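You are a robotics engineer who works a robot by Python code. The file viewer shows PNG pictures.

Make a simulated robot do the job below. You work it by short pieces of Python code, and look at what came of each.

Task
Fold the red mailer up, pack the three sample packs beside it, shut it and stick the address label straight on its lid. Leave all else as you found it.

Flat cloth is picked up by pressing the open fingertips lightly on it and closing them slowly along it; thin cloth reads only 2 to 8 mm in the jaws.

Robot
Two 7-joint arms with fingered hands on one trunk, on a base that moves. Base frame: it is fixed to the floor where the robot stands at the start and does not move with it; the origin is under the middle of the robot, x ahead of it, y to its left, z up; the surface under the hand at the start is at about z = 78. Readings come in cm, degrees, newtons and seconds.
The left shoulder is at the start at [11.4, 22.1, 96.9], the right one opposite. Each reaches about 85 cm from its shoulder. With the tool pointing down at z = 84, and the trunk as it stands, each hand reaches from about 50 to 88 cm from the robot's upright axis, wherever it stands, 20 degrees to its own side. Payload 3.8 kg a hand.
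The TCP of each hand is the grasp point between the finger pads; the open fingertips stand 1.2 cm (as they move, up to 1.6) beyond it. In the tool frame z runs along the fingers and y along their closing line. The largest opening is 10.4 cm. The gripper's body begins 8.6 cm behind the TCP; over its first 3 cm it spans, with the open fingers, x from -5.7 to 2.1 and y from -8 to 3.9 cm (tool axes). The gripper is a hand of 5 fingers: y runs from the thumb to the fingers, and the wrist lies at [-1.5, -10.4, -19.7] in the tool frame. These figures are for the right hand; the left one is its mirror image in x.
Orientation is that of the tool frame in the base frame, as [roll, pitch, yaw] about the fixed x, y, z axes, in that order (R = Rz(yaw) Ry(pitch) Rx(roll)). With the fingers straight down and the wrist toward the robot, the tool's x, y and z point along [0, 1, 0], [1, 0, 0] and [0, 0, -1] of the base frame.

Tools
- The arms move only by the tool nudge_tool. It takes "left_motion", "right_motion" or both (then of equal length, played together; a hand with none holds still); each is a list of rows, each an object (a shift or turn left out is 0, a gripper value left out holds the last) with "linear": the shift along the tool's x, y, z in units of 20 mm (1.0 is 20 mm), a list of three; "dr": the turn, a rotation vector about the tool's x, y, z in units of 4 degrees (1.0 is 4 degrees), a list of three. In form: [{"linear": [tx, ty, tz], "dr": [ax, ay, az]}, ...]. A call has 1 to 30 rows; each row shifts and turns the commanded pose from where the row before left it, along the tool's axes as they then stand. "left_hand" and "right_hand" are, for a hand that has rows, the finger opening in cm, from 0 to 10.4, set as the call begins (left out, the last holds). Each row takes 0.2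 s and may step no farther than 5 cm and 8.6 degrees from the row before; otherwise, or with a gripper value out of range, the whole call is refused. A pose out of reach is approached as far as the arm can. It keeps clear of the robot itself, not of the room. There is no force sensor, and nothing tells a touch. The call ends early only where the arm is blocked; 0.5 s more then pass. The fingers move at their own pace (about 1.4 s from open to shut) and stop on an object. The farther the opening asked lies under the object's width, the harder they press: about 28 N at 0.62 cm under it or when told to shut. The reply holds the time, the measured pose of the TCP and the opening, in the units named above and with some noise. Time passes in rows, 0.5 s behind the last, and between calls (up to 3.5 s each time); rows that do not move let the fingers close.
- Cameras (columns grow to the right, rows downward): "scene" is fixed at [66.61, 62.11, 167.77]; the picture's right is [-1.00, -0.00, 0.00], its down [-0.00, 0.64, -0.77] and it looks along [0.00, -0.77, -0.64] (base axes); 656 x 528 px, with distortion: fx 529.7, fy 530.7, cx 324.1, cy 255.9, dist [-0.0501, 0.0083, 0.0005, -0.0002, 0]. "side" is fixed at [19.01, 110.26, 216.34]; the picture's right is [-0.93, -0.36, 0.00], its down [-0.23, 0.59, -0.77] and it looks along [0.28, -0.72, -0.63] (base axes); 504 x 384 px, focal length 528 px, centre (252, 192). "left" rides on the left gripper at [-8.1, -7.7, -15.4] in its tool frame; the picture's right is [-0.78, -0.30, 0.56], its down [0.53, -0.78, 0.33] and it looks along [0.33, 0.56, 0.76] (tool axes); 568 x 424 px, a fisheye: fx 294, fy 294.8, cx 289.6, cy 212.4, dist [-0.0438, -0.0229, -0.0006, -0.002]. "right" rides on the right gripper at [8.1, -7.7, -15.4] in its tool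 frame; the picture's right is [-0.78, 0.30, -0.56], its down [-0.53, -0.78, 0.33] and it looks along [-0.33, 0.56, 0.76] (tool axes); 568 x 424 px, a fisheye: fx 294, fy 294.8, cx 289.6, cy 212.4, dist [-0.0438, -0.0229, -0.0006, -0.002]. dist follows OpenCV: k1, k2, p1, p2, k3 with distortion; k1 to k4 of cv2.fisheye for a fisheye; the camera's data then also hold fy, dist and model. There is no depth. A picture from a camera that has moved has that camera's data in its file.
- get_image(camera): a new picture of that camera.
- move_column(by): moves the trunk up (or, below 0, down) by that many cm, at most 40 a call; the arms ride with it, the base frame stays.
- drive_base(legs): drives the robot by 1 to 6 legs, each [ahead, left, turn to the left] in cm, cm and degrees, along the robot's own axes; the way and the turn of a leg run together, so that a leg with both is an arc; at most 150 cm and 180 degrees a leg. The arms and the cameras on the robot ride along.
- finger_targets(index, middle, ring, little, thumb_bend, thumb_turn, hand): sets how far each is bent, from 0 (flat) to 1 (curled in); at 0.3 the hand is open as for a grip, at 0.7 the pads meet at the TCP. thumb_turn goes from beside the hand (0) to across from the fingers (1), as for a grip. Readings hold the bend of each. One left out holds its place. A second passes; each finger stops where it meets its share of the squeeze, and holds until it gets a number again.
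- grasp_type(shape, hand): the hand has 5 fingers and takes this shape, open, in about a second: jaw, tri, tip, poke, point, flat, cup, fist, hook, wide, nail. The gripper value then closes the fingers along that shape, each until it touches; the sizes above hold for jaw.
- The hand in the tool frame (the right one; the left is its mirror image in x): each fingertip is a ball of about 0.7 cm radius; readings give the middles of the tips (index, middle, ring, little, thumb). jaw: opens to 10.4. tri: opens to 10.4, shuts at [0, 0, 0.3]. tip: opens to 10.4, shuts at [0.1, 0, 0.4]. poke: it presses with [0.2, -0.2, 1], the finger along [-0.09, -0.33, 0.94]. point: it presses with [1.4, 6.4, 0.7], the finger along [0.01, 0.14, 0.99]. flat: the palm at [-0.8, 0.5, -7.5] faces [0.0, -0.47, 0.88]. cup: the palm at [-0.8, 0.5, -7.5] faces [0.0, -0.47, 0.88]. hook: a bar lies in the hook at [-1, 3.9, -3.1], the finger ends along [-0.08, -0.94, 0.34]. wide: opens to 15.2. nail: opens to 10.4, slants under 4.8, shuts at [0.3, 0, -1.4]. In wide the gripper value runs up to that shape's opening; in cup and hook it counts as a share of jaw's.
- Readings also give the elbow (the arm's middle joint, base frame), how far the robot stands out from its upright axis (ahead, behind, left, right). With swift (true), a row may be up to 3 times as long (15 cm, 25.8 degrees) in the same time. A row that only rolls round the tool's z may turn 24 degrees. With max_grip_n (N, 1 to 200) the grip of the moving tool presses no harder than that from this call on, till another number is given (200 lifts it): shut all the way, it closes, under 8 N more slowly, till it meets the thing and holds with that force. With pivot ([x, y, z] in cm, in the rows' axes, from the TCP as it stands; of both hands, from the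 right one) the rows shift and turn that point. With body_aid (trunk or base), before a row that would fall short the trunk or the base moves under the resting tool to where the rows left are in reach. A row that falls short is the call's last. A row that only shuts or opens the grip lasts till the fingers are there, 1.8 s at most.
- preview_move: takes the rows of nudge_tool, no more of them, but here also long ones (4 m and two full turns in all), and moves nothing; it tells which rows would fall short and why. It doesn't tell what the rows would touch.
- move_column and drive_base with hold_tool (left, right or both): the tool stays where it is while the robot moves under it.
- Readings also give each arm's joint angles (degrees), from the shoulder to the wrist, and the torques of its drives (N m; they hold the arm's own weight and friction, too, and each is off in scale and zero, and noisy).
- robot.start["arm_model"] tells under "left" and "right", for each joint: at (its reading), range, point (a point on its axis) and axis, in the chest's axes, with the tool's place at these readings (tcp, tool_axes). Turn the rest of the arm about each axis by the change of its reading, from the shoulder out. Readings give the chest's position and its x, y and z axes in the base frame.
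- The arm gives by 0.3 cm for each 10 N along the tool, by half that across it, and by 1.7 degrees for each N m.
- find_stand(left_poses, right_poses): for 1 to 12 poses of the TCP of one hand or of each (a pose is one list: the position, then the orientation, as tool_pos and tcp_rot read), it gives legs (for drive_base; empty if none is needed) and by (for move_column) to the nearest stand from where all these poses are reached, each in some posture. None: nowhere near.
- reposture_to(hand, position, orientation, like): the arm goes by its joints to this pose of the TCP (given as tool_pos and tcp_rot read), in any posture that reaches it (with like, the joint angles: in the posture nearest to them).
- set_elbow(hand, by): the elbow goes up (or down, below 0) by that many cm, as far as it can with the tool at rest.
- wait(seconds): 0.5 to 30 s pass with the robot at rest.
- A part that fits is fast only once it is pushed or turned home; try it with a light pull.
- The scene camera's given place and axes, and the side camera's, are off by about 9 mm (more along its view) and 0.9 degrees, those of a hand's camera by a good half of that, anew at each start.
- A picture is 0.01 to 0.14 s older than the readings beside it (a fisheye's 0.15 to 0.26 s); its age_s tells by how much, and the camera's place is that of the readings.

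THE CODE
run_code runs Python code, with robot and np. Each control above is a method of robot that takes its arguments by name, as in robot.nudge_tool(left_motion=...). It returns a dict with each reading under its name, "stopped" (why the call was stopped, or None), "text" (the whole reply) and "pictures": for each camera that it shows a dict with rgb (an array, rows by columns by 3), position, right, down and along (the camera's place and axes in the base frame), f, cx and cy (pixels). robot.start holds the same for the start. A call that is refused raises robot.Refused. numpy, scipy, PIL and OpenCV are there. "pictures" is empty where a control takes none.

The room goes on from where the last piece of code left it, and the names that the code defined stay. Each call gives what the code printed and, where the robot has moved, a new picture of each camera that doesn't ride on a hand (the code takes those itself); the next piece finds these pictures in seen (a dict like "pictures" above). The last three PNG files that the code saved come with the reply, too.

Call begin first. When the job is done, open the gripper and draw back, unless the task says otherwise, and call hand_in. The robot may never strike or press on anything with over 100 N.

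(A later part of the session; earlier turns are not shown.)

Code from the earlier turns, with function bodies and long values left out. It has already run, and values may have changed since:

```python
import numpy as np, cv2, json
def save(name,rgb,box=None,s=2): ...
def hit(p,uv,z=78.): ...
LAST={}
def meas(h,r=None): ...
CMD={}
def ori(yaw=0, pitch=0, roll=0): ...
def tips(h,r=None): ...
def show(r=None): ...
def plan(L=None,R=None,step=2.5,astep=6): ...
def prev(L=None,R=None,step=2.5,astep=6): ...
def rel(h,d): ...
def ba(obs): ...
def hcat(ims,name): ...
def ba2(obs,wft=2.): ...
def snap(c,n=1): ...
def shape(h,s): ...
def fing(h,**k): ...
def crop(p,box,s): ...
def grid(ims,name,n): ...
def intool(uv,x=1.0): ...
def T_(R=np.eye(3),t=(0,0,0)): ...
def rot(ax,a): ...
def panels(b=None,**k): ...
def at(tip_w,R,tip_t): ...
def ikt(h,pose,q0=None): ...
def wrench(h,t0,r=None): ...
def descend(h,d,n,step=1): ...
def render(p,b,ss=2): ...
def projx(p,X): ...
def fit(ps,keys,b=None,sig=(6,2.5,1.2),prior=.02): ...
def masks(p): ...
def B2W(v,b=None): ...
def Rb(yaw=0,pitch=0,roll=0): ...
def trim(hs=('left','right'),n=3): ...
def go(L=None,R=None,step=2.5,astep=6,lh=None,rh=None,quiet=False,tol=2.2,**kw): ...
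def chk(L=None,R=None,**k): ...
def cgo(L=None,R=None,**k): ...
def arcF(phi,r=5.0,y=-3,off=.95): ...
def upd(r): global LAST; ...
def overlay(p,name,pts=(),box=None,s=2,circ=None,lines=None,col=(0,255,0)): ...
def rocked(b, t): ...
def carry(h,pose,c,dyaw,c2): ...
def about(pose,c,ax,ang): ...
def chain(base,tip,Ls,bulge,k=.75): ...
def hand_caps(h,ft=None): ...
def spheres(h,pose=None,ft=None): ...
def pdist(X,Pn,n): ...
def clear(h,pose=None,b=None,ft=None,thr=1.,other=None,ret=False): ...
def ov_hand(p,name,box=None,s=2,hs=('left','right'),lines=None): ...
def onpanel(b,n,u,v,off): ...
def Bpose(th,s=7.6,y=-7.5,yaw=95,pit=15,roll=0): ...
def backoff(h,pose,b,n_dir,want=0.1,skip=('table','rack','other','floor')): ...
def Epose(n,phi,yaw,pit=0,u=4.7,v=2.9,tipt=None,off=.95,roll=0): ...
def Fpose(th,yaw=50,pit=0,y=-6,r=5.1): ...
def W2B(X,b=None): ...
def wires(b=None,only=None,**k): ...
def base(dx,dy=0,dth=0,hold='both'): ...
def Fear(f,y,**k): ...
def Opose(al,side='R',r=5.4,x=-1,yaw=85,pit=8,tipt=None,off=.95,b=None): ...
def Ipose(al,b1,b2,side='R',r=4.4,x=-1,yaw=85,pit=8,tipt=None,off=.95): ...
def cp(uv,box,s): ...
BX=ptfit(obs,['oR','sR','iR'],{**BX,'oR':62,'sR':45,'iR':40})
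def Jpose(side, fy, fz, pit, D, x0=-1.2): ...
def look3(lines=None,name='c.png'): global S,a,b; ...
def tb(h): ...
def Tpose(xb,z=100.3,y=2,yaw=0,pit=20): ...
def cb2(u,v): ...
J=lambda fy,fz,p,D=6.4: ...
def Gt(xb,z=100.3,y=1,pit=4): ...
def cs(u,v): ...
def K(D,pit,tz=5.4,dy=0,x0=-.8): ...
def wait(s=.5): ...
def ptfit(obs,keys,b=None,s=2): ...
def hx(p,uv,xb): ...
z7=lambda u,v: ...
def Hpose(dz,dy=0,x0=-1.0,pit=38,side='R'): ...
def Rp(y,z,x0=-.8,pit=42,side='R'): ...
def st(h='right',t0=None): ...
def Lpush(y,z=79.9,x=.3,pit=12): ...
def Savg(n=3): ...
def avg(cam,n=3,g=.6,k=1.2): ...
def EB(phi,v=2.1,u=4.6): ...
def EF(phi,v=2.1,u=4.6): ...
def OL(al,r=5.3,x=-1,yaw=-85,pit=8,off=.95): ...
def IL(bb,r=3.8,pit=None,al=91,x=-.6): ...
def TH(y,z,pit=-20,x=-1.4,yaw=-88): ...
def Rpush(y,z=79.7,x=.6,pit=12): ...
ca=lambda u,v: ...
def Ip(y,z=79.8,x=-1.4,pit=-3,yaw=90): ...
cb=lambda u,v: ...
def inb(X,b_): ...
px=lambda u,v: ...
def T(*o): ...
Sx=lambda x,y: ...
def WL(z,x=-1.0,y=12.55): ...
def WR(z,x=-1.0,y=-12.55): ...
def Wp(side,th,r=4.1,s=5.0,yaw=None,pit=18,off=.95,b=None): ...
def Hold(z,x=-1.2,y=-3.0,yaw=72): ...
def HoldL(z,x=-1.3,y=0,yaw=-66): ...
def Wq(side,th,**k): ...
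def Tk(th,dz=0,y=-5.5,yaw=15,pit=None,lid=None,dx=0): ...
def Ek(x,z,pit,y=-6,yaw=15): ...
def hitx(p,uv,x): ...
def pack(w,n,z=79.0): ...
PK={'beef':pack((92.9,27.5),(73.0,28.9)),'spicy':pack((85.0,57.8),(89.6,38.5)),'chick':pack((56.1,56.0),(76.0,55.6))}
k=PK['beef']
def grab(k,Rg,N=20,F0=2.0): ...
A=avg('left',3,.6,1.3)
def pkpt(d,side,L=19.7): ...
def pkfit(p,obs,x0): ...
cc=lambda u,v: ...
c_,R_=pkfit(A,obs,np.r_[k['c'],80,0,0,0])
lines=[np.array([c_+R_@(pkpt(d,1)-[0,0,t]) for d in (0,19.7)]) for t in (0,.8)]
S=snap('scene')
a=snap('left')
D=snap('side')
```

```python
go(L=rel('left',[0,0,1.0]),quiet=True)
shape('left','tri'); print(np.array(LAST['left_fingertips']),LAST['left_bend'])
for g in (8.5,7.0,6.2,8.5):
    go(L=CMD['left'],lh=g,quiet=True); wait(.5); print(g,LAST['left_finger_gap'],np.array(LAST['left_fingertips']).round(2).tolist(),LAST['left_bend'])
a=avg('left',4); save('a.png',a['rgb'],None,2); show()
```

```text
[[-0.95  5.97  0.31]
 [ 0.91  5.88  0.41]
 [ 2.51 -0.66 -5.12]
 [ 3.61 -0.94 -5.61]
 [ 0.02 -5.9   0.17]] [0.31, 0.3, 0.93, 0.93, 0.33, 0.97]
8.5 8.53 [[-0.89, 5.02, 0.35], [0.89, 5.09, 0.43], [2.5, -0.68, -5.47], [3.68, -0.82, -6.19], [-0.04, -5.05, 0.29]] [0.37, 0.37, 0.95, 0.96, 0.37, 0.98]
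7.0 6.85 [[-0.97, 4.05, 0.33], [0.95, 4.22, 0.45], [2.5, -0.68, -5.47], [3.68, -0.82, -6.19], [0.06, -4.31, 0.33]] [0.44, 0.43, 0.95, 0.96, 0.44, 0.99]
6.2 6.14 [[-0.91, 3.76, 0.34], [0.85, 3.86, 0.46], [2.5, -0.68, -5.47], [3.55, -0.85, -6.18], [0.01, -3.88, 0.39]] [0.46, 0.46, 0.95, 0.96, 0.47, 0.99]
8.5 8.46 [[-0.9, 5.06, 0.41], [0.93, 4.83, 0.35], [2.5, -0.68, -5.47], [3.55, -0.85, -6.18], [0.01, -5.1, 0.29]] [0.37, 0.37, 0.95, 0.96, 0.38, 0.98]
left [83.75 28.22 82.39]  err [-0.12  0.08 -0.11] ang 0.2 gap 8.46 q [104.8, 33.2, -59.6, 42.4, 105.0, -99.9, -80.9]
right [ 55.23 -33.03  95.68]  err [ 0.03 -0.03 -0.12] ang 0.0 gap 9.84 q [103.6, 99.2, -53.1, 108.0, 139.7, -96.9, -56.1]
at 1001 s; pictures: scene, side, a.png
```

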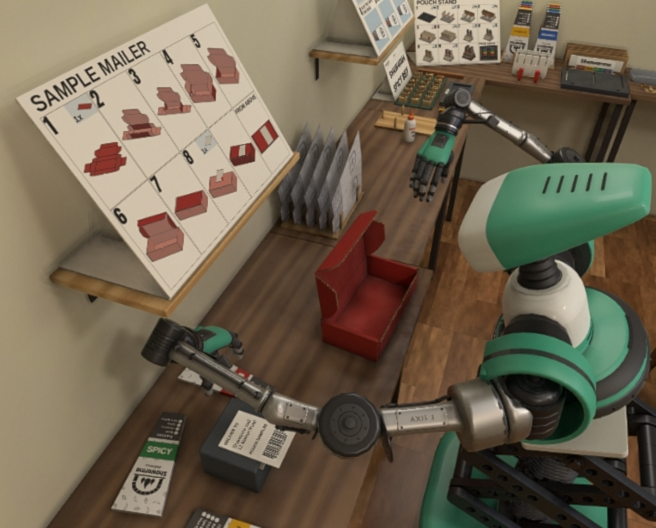

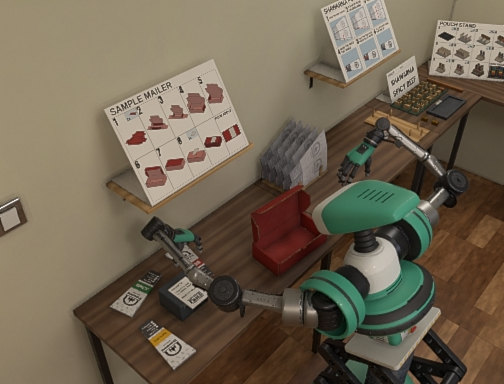

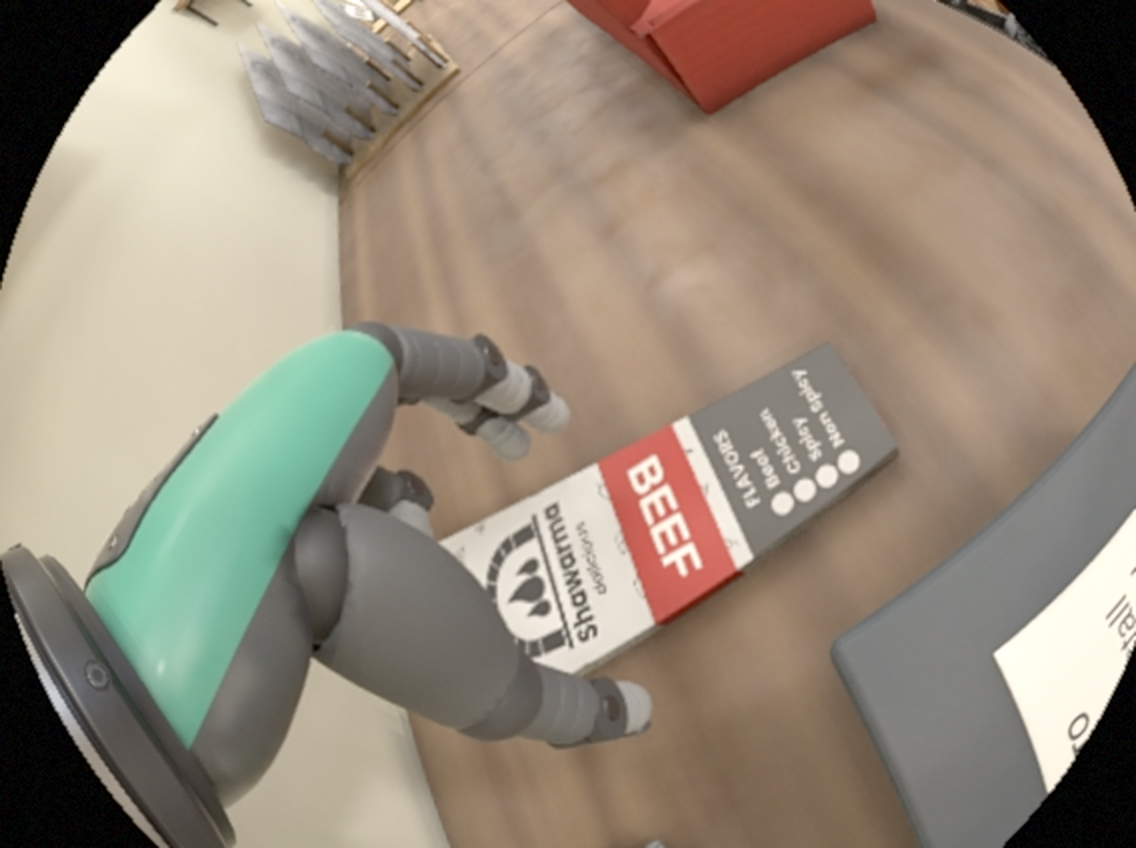

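```python
for z in (78.9,):
    P=[hit(a,px(*q),z) for q in [(829,343),(899,452),(597,465),(656,625),(688,417),(753,558)]]
    print(np.round(P,2), [np.linalg.norm(P[i]-P[i+1]).round(2) for i in (0,2,4)])
n=(P[0]+P[1])/2; m=(P[2]+P[3])/2; u=(m-n)/np.linalg.norm(m-n); print(n,m,u,np.linalg.norm(m-n))
PK['beef']=pack((n+u*19.7)[:2],n[:2]); print(PK['beef'])
overlay(a,'a.png',tips('left'),lines=[PK['beef']['line']])
print(tips('left'))
```

```text
[[73.6  25.77 78.9 ]
 [74.01 30.37 78.9 ]
 [83.13 23.95 78.9 ]
 [83.62 30.54 78.9 ]
 [79.2  24.66 78.9 ]
 [79.69 30.36 78.9 ]] [np.float64(4.62), np.float64(6.61), np.float64(5.72)]
[73.81 28.07 78.9 ] [83.37 27.24 78.9 ] [ 1.   -0.09  0.  ] 9.60283141213577
{'c': array([84.42, 27.15]), 'u': array([ 1.  , -0.09]), 'ang': np.float64(-4.9301146915633), 'line': array([[93.82, 30.81, 79.  ],
       [93.05, 21.94, 79.  ],
       [73.6 , 25.68, 79.  ],
       [74.01, 30.46, 79.  ],
       [93.82, 30.81, 79.  ]])}
[[82.5  23.22 82.11]
 [84.34 23.33 82.16]
 [86.31 28.86 87.84]
 [87.37 28.98 88.54]
 [84.12 33.3  81.97]]
at 1001 s; pictures: a.png
```

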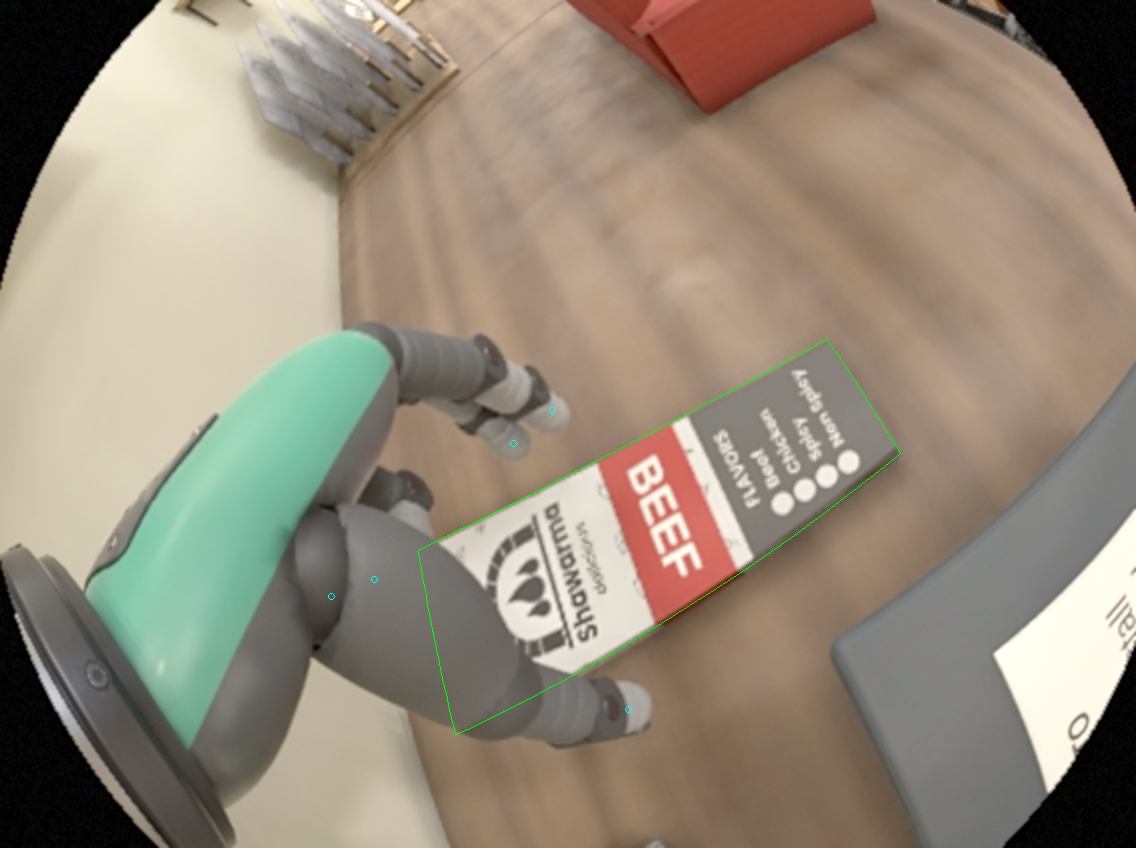

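```python
k=PK['beef']; Rg=ori(k['ang']-90,0.6)
go(L=(np.r_[k['c'],81.5],Rg),lh=3.5,quiet=True); wait(.6)
go(L=(np.r_[k['c'],80.6],Rg),quiet=True,step=.5)
descend('left',[0,0,-.15],7,step=.4)
```

```text
[84.42 27.15 80.45] err [-0.07 -0.02 -0.02] rot [-0.02 -0.2   0.03] F [ 0.6 -0.2  0. ] tipz [80.04 80.12 85.92 86.52 80.06] dtip [0. 0. 0. 0. 0.]
[84.42 27.15 80.3 ] err [-0.09  0.02  0.04] rot [-0.02 -0.2   0.03] F [-0.5  0.2  0.8] tipz [79.95 80.03 85.83 86.43 79.97] dtip [0. 0. 0. 0. 0.]
[84.42 27.15 80.15] err [-0.12  0.02 -0.02] rot [-0.02 -0.2   0.03] F [ 0.5 -0.5 -0. ] tipz [79.74 79.82 85.62 86.22 79.76] dtip [0. 0. 0. 0. 0.]
[84.42 27.15 80.  ] err [-0.12  0.04  0.17] rot [-0.02 -0.2   0.03] F [ 0.1 -0.5  1.1] tipz [79.78 79.86 85.66 86.26 79.8 ] dtip [0. 0. 0. 0. 0.]
[84.42 27.15 79.85] err [-0.13  0.05  0.31] rot [ 0.07 -0.31  0.03] F [0.  0.5 4.3] tipz [79.77 79.85 85.66 86.26 79.8 ] dtip [0. 0. 0. 0. 0.]
[84.42 27.15 79.7 ] err [-0.29 -0.03  0.4 ] rot [ 0.17 -0.32 -0.07] F [0.2 0.1 8.2] tipz [79.7  79.78 85.6  86.2  79.74] dtip [0. 0. 0. 0. 0.]
[84.42 27.15 79.55] err [-0.24 -0.05  0.52] rot [ 0.27 -0.32  0.03] F [-1.1  0.4  9. ] tipz [79.67 79.75 85.57 86.17 79.72] dtip [0. 0. 0. 0. 0.]
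at 1007 s; pictures: scene, side
```

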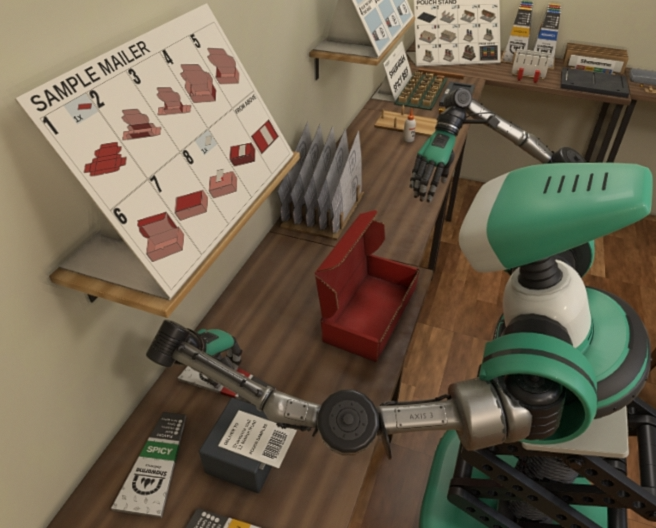

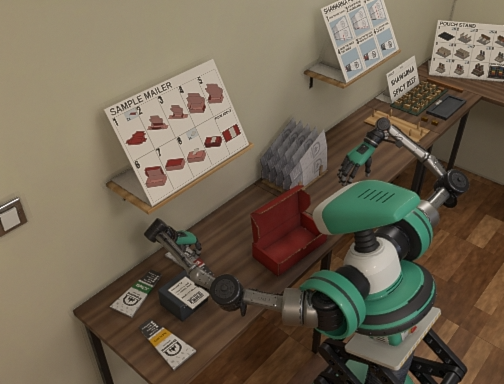

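```python
go(L=(np.r_[k['c'],81.2],Rg),quiet=True,step=.6)
go(L=CMD['left'],lh=8.2,quiet=True); wait(.6)
print(tips('left').round(2))
t0=grab(k,Rg,N=5,F0=3.0)
print(np.array(LAST['left_fingertips']),LAST['left_bend'])
a=avg('left',3); overlay(a,'a.png',tips('left'))
```

```text
[[83.02 22.48 80.9 ]
 [84.9  22.28 80.83]
 [86.79 27.7  86.68]
 [88.01 27.69 87.28]
 [84.82 32.05 80.82]]
79.3 [78.91 78.84 84.69 85.29 78.83] [-0.85  0.78  0.29]
79.15 [78.78 78.71 84.56 85.16 78.7 ] [-0.18 -0.25 -0.75]
79.0 [78.8  78.73 84.58 85.18 78.76] [ 0.72 -0.42  1.45]
78.9 [78.79 78.72 84.58 85.18 78.75] [0.07 0.36 4.12]
[[83.01 23.5  78.77]
 [84.73 23.16 78.87]
 [86.76 27.65 84.67]
 [87.83 27.66 85.38]
 [84.6  31.42 78.85]] [-0.47  0.38  3.93]
left [84.2  27.15 79.1 ]  err [-0.21 -0.01  0.2 ] ang 0.2 gap 6.32 q [101.9, 31.1, -59.1, 41.0, 102.7, -97.6, -83.6]
right [ 55.27 -33.16  95.74]  err [ 0.08 -0.16 -0.07] ang 0.1 gap 9.84 q [103.6, 99.2, -53.1, 108.0, 139.7, -96.9, -56.1]
[[-0.87  3.74  0.36]
 [ 0.87  3.93  0.27]
 [ 2.51 -0.67 -5.57]
 [ 3.58 -0.77 -6.28]
 [ 0.02 -4.29  0.21]] [0.47, 0.45, 0.96, 0.97, 0.46, 0.99]
at 1014 s; pictures: scene, side, a.png
```

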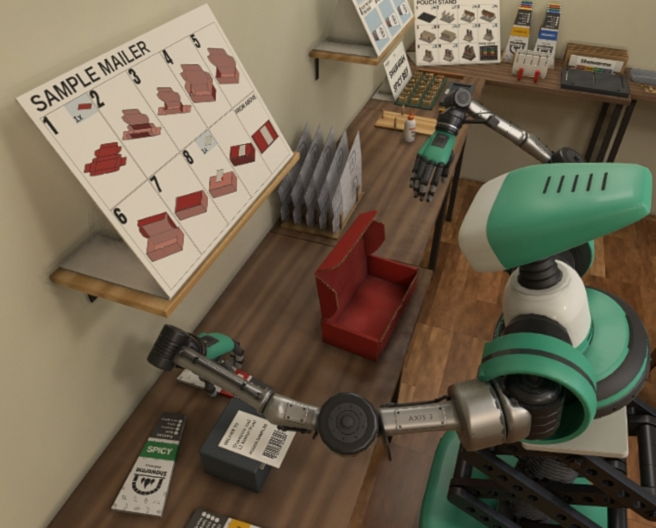

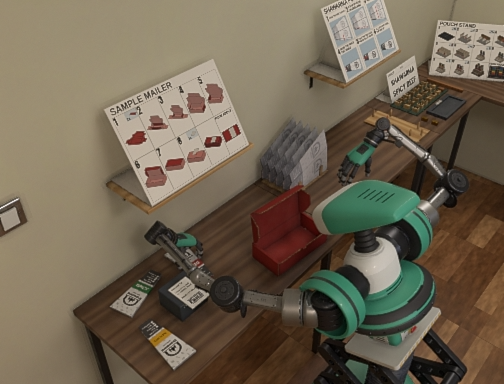

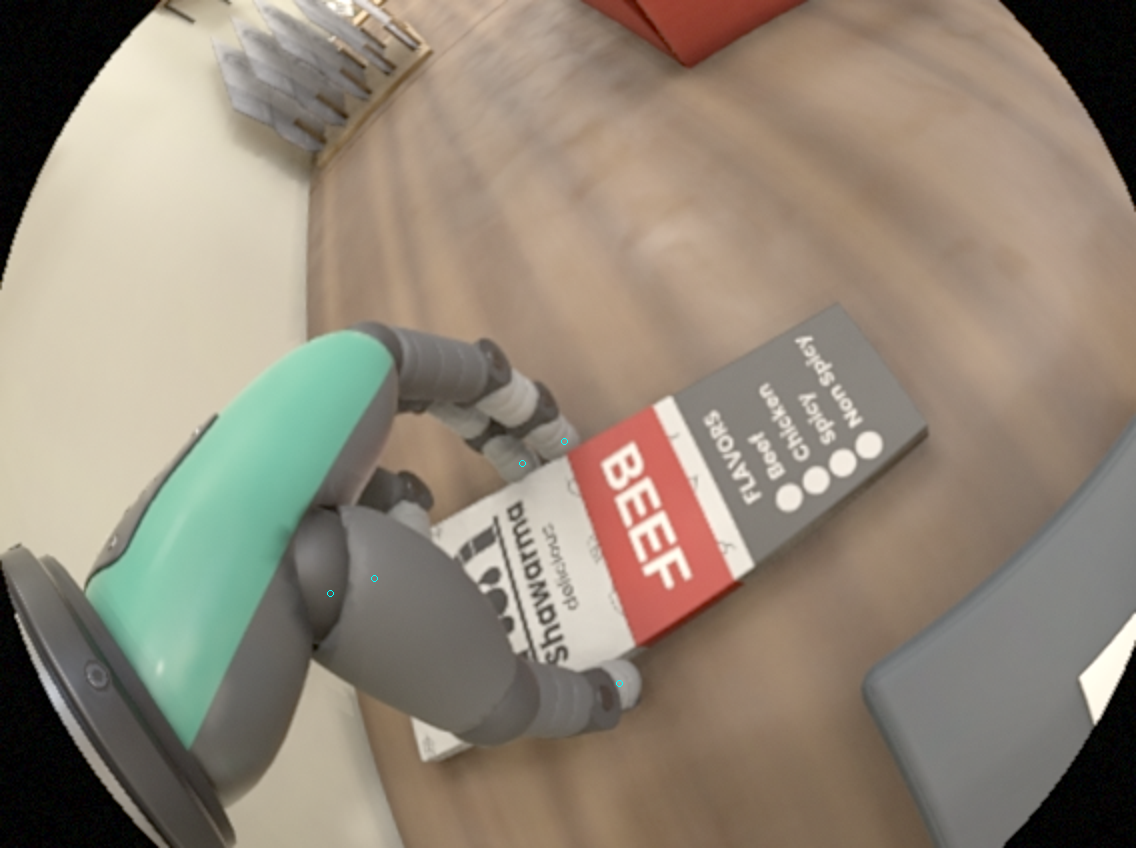

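```python
go(L=rel('left',[0,0,2.2]),step=.3,quiet=True); wait(.8)
print(tips('left').round(2)); print(np.array(LAST['left_fingertips']),LAST['left_bend']); show()
a0=a; a=avg('left',3); overlay(a,'a.png',tips('left'))
```

```text
[[83.   23.53 80.72]
 [84.67 23.28 80.7 ]
 [86.74 27.58 87.49]
 [88.01 27.48 87.92]
 [84.52 31.3  80.69]]
[[-0.87  3.74  0.36]
 [ 0.81  3.85  0.38]
 [ 2.51 -0.54 -6.46]
 [ 3.78 -0.55 -6.89]
 [-0.02 -4.13  0.31]] [0.47, 0.45, 1.0, 1.0, 0.44, 1.0]
left [84.19 27.19 81.04]  err [-0.23  0.03 -0.06] ang 0.0 gap 6.47 q [103.8, 30.7, -58.5, 40.4, 102.4, -99.5, -82.4]
right [ 55.33 -33.14  95.73]  err [ 0.14 -0.14 -0.08] ang 0.0 gap 9.84 q [103.6, 99.2, -53.1, 108.0, 139.7, -96.9, -56.1]
at 1016 s; pictures: scene, side, a.png
```

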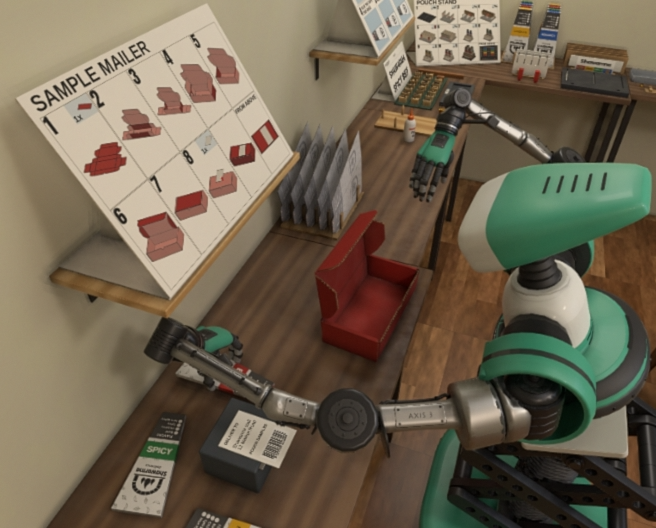

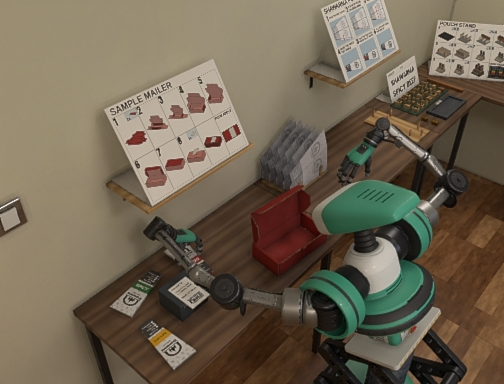

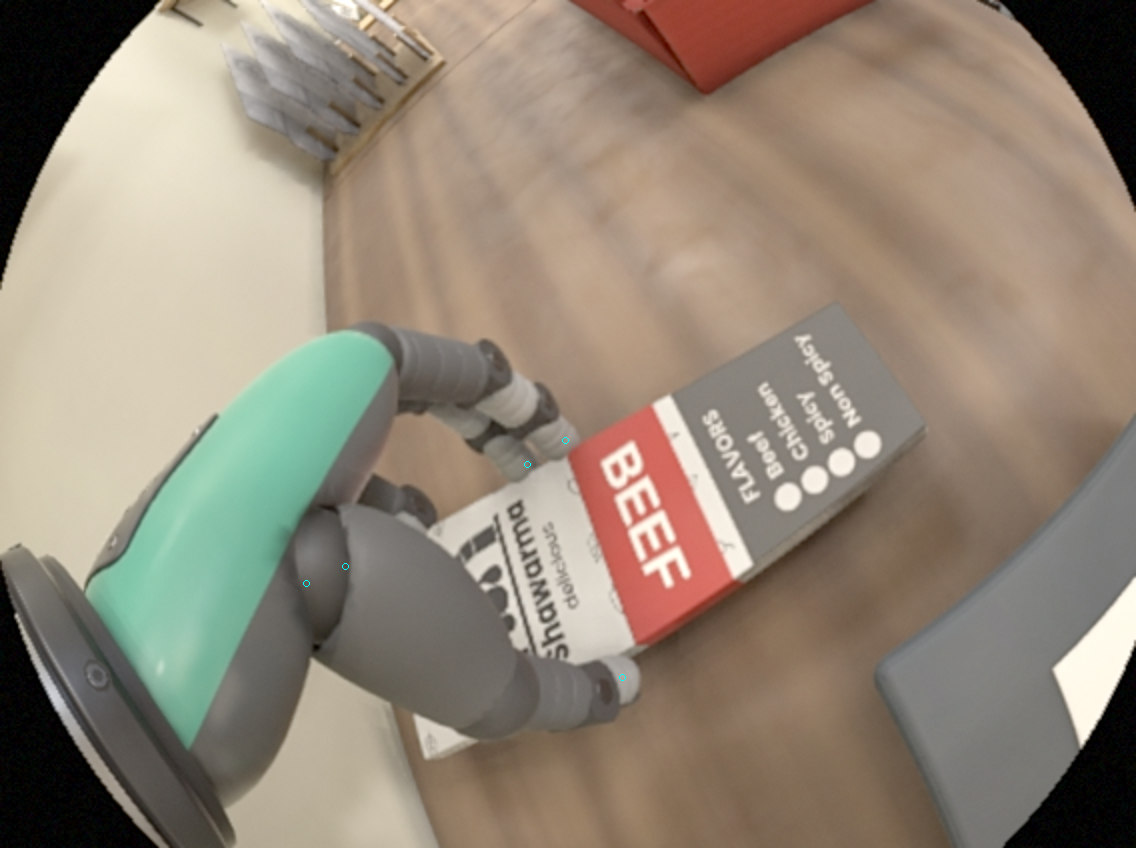

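```python
wait(3); a1=avg('left',2)
print(np.array(LAST['left_fingertips']),LAST['left_finger_gap'])
im=np.concatenate([np.asarray(a['rgb'])[130:400,180:480],np.asarray(a1['rgb'])[130:400,180:480]],1); save('a.png',im,None,2)
print(BX)
yb=BX['yaw']
W1=(np.array([78,22,87.5]),ori(-85,.6))
W2=(np.array([62,22,88.]),ori(-30,.6))
W3=(np.array([57,15,88.]),ori(yb,.6))
W4=(B2W([-2.5,0.8,0])*[1,1,0]+[0,0,87.5],ori(yb,.6))
W5=(B2W([0.4,0.8,0])*[1,1,0]+[0,0,86],ori(yb,.6))
W6=(B2W([0.4,0.8,0])*[1,1,0]+[0,0,79.5],ori(yb,.6))
for w in (W1,W2,W3,W4,W5,W6): print(w[0].round(1),clear('left',w,thr=2))
```

```text
[[-0.87  3.74  0.36]
 [ 0.81  3.85  0.38]
 [ 2.51 -0.54 -6.46]
 [ 3.78 -0.55 -6.89]
 [-0.02 -4.13  0.31]] 6.47
{'x': 61.36, 'y': -1.9, 'yaw': -4.82, 'z': 78.13, 'pitch': 0, 'roll': 0, 'F': 88.32, 'B': 83.41, 'lid': -3, 'tuck': 66, 'wL': 72, 'wR': 75.29, 'eFL': 92, 'eFR': 90, 'eBL': 93, 'eBR': 90, 'oL': 90, 'oR': 90, 'sL': 88, 'sR': 90, 'iL': 92, 'iR': 90}
[78.  22.  87.5] {}
[62. 22. 88.] {}
[57. 15. 88.] {}
[58.9 -0.9 87.5] {'F': (1.9, 'th3')}
[61.8 -1.1 86. ] {'lid': (1.0, 'mid2')}
[61.8 -1.1 79.5] {'floor': (0.1, 'th3'), 'F': (1.0, 'th1'), 'B': (0.1, 'mid1'), 'lid': (0.4, 'mid1'), 'table': (0.3, 'th3')}
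at 1019 s; pictures: scene, side, a.png
```

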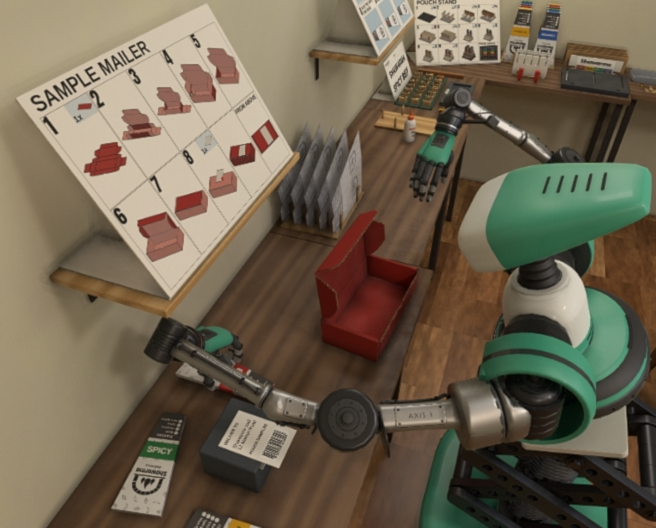

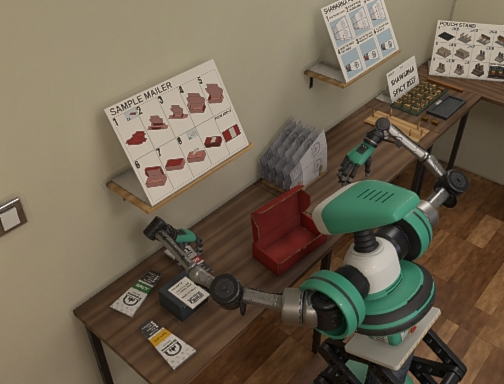

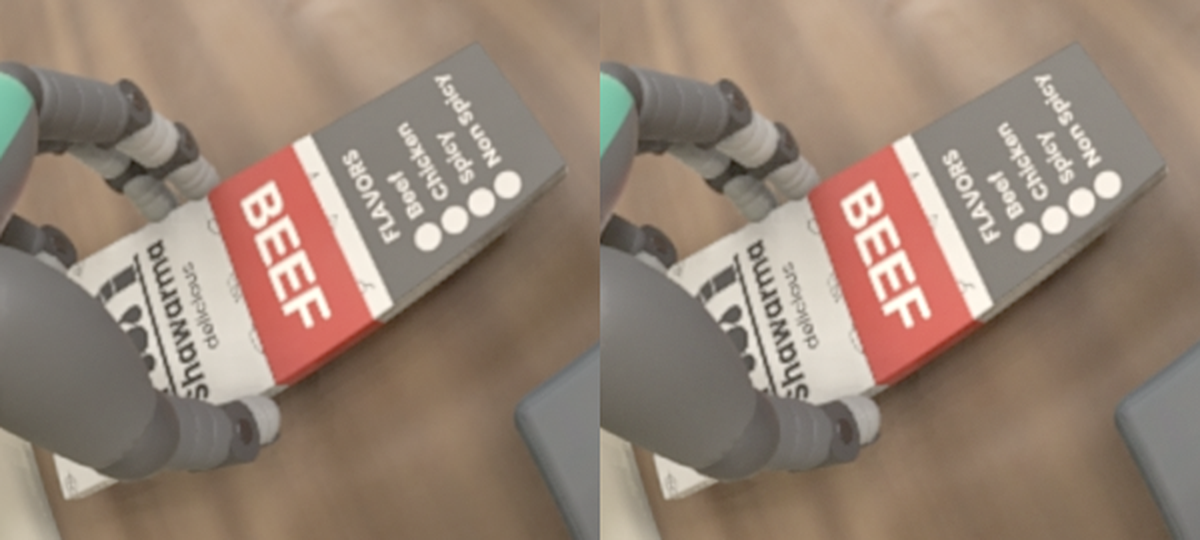

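```python
W0=(np.r_[CMD['left'][0][:2],84.],Rg)
r=prev(L=[W0,W1,W2,W3,W4,W5,W6],step=3,astep=8)
print(LAST['left_joint angles'],[j['range'] for j in robot.start['arm_model']['left']['joints']] if 'joints' in robot.start['arm_model']['left'] else robot.start['arm_model']['left'].keys())
```

```text
left hand would fall short: row 13, 14, 15 (row 13: joint 4 at its end (1 is at the shoulder); short by 1.0 cm and 3.0 degrees; another posture of the arm reaches the last pose; with body_aid the robot looks for a place from which the rows are in reach)
left fingertips at the last pose, as now bent (base frame): [[60.4, -25.1, 79.1], [61.3, -23.6, 79.1], [58.0, -20.2, 85.9], [58.4, -19.0, 86.4], [53.6, -20.9, 79.1]]
[103.8, 30.7, -58.5, 40.4, 102.4, -99.4, -82.5] dict_keys(['at', 'range', 'point', 'axis', 'slides', 'tcp', 'tool_axes'])
at 1019 s; pictures: scene, side
```

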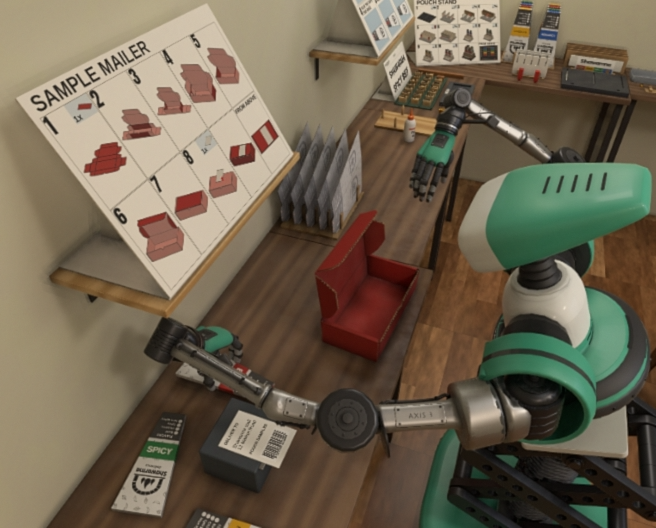

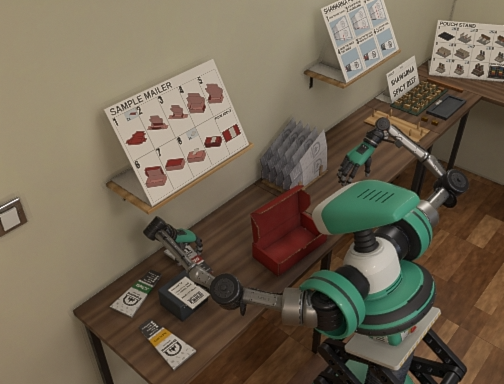

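```python
go(L=[(np.r_[CMD['left'][0][:2],82.],Rg),(np.array([72,23,82.5]),ori(-80,.6))],step=.8,astep=2.5)
base(-8)
a=avg('left',2); overlay(a,'a.png',tips('left')); show(); print(np.array(LAST['left_fingertips']))
```

```text
left [71.88 22.88 82.52]  err [-0.12 -0.12  0.02] ang 0.3 gap 6.47 q [90.7, 60.3, -55.7, 99.2, 108.5, -80.0, -43.7]
right [ 55.32 -33.14  95.73]  err [ 0.13 -0.13 -0.08] ang 0.0 gap 9.84 q [103.6, 99.2, -53.1, 108.0, 139.7, -96.9, -56.0]
chest [15.92  3.02 98.62] [8.84, -0.13, -20.7]
left [71.87 23.06 82.56]  err [ 0.  0. -0.] ang 0.0 gap 6.47 q [96.6, 46.0, -58.2, 76.1, 104.4, -84.3, -51.8]
right [ 55.24 -33.02  95.79]  err [ 0. -0.  0.] ang 0.0 gap 9.84 q [102.5, 82.1, -51.0, 93.4, 129.7, -99.8, -54.7]
[[-0.87  3.74  0.36]
 [ 0.81  3.85  0.38]
 [ 2.51 -0.54 -6.46]
 [ 3.78 -0.55 -6.89]
 [-0.02 -4.13  0.31]]
at 1027 s; pictures: scene, side, a.png
```

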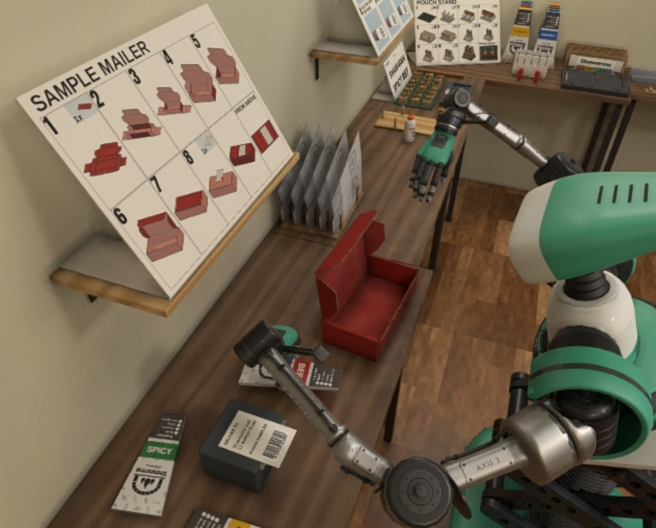

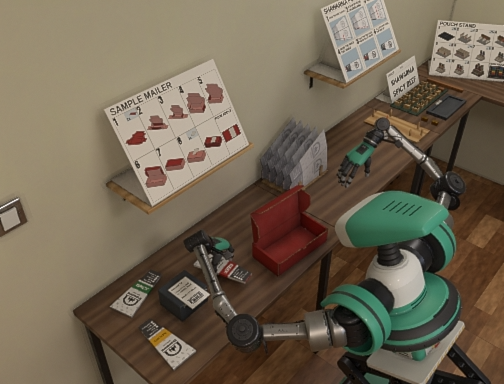

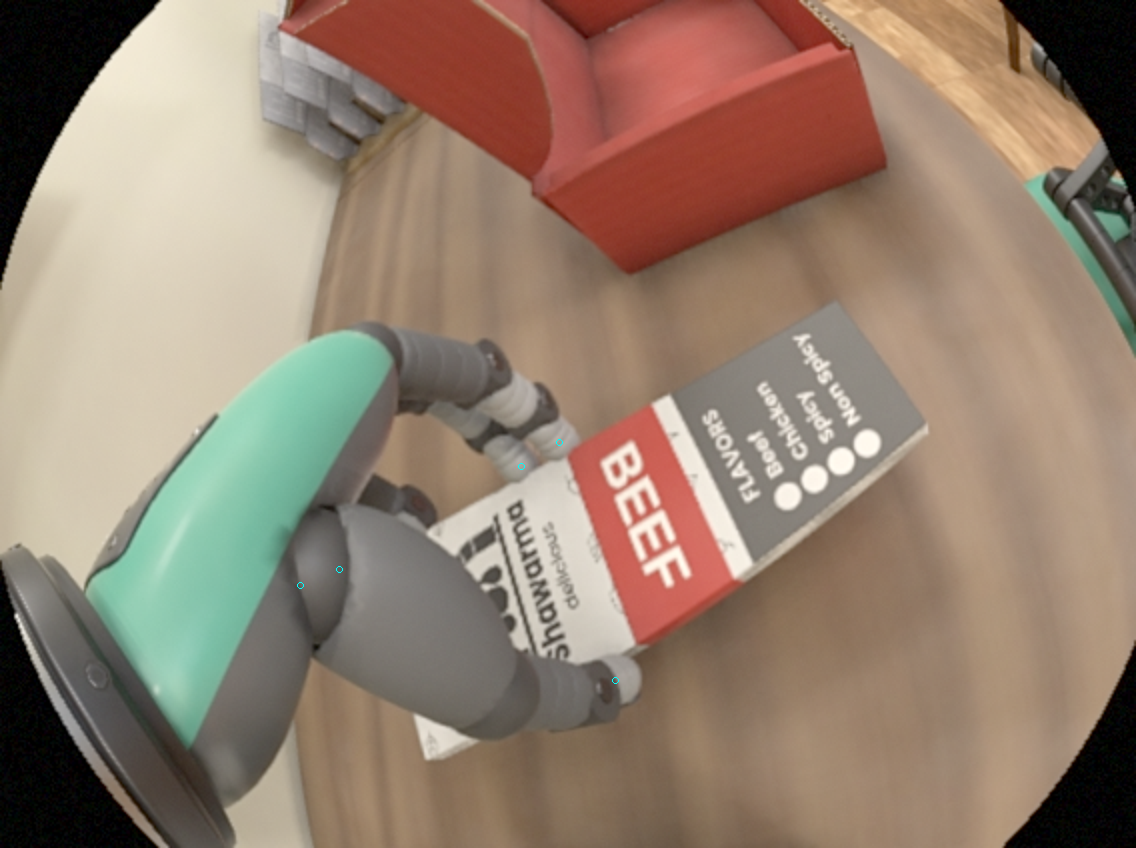

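```python
def BP(x,y,z,R=None): return (np.r_[B2W([x,y,0])[:2],z],ori(BX['yaw'],.6) if R is None else R)
Wa=(np.array([64,23,87.5]),ori(-55,.6)); Wb=BP(-5.5,19,87.5); Wc=BP(-4.5,0.8,87.5); Wd=BP(-1,0.8,87)
def chk(h,wps,thr=1.5,step=2):
    P=plan(**{h[0].upper():wps},step=step,astep=8)[h]; worst={}
    for p in P:
        for n,v in clear(h,p,thr=thr).items():
            if n not in worst or v[0]<worst[n][0][0]: worst[n]=(v,p[0].round(1))
    print(worst)
chk('left',[Wa,Wb,Wc,Wd],thr=2.5)
r=prev(L=[Wa,Wb,Wc,Wd,BP(0,.8,79.5)],step=3,astep=8)
```

```text
{'oL': ((1.9, 'idx3'), array([57.3, 12. , 87.5])), 'sL': ((1.8, 'mid3'), array([57.3, 10.2, 87.5])), 'wL': ((1.7, 'mid1'), array([57.3, 10.2, 87.5])), 'iL': ((1.8, 'mid3'), array([57.3, 10.2, 87.5])), 'F': ((1.6, 'th3'), array([58.7, -0.9, 87.2]))}
every row is in reach
left fingertips at the last pose, as now bent (base frame): [[60.1, -24.9, 79.1], [61.0, -23.5, 79.1], [57.7, -20.0, 85.8], [58.1, -18.9, 86.3], [53.3, -20.8, 79.1]]
at 1027 s; pictures: scene, side
```

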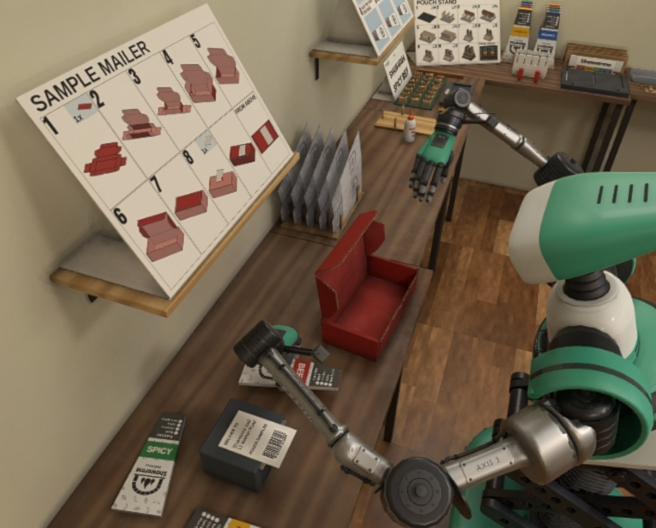

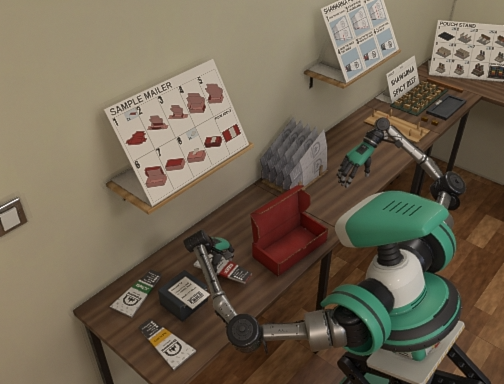

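```python
go(L=[Wa,Wb,Wc,Wd],step=1.0,astep=2.5)
a=avg('left',2); overlay(a,'a.png',tips('left'),lines=wires(BX)); 
S=snap('scene'); overlay(S,'c.png',[],(260,190,470,440),4)
```

```text
left [60.35 -1.14 86.62]  err [-0.08 -0.12 -0.38] ang 0.3 gap 6.49 q [113.0, 21.4, -75.4, 112.4, 59.2, -98.8, 79.3]
right [ 55.28 -33.03  95.74]  err [ 0.04 -0.01 -0.05] ang 0.0 gap 9.84 q [102.8, 82.0, -50.7, 93.3, 129.7, -100.1, -54.4]
at 1039 s; pictures: scene, side, a.png, c.png
```

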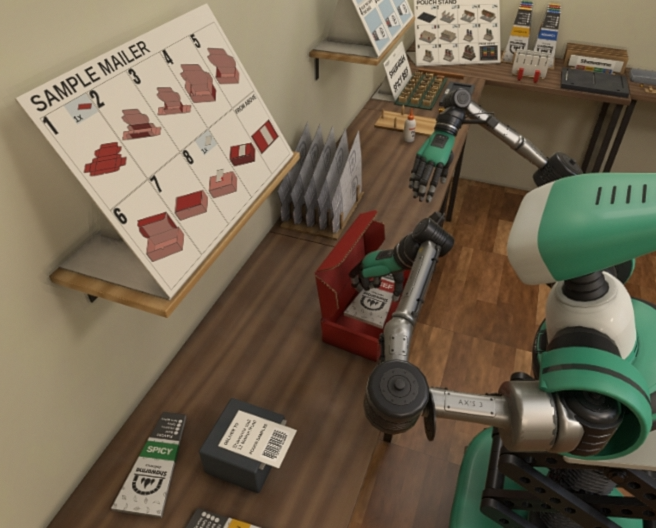

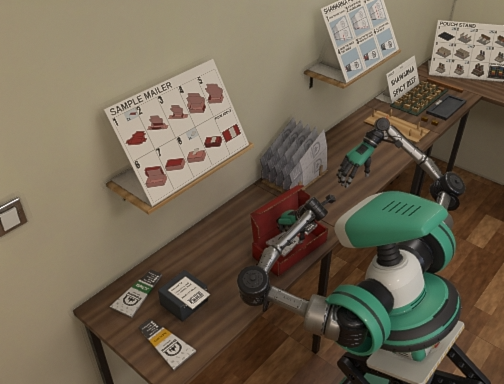

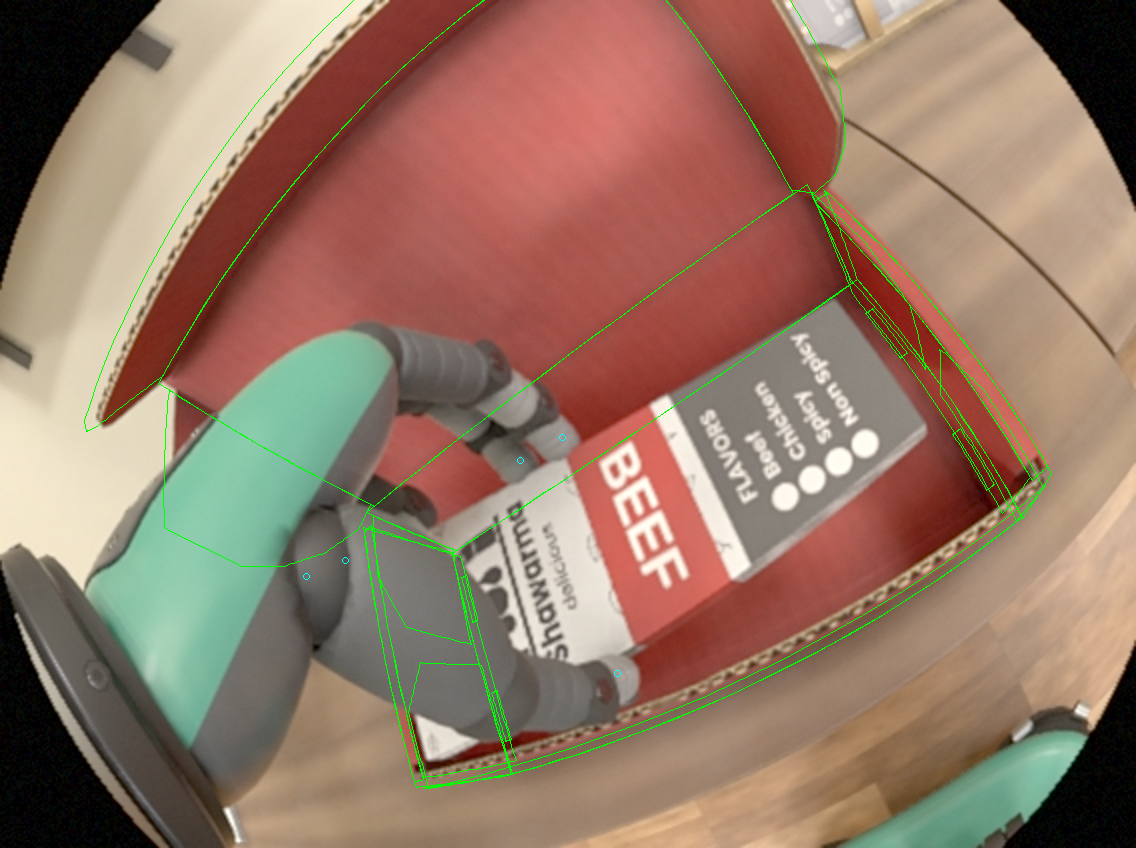

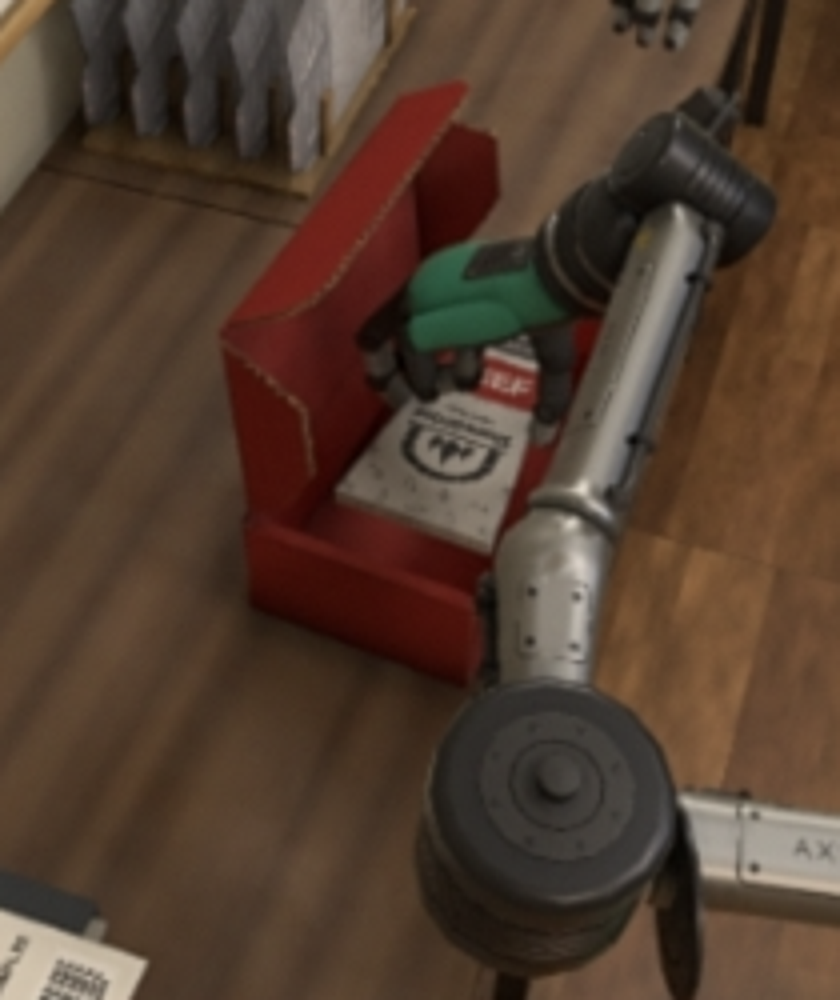

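```python
p0,R0_=meas('left')
c,Rp_=pkfit(a,[((19.7,-1),px(836,301)),((19.7,1),px(926,427)),((9.9,1),px(636,645)),((13.8,-1),px(668,395)),((13.8,1),px(753,564)),((0,1),px(425,758))],np.r_[p0,0,0,np.radians(85)])
print(W2B(c), [W2B(c+Rp_@pkpt(d,s)).round(2) for d,s in [(0,1),(0,-1),(19.7,1),(19.7,-1)]])
print('in tool',R0_.T@(c-p0))
```

```text
[60.19 -1.08 86.19] [-0.8 -0.2 85.3] [-0.2 -0.   0.3 -0.4  0.7 -1.1 -0.1  0.2 -0.5  1.1 -0.3  0.1]
[-1.23  0.72 86.19] [array([-5.66,  9.76, 86.16]), array([ 3.18,  9.77, 86.28]), array([-3.57, -9.94, 86.12]), array([ 1.13, -9.93, 86.19])]
in tool [ 0.04 -0.16  0.43]
at 1039 s; pictures: none, as the robot has not moved
```

```python
go(L=[BP(0,.9,85),BP(0.2,.9,81.5),BP(0.2,.9,80.3)],step=.6)
descend('left',[0,0,-.2],4,step=.3)
a=avg('left',2); overlay(a,'a.png',tips('left'),lines=wires(BX))
```

```text
left [61.53 -1.02 80.33]  err [-0.1   0.    0.03] ang 0.2 gap 6.49 q [106.7, 23.0, -81.4, 112.7, 51.3, -92.7, 80.6]
right [ 55.27 -33.03  95.75]  err [ 0.02 -0.01 -0.04] ang 0.0 gap 9.84 q [102.3, 82.1, -51.1, 93.4, 129.7, -99.6, -54.8]
[61.63 -1.02 80.1 ] err [-0.07 -0.03 -0.03] rot [-0.1   0.01 -0.18] F [ 0.4 -0.2 -0.8] tipz [79.75 79.71 86.52 86.95 79.71] dtip [0. 0. 0. 0. 0.]
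[61.63 -1.02 79.9 ] err [ 0.01 -0.05 -0.13] rot [-0.1   0.01 -0.18] F [-0.5  1.   0. ] tipz [79.45 79.41 86.22 86.65 79.38] dtip [0.  0.  0.  0.  0.1]
[61.63 -1.02 79.7 ] err [ 0.01 -0.05  0.04] rot [-0.1   0.01 -0.18] F [ 0.7 -0.6 -0.1] tipz [79.42 79.38 86.19 86.62 79.48] dtip [0.  0.  0.  0.  0.1]
[61.63 -1.02 79.5 ] err [ 0.07 -0.05  0.06] rot [-0.1   0.01 -0.18] F [ 0.1 -0.5  2.1] tipz [79.24 79.2  86.01 86.44 79.3 ] dtip [0.  0.  0.  0.  0.1]
at 1044 s; pictures: scene, side, a.png
```

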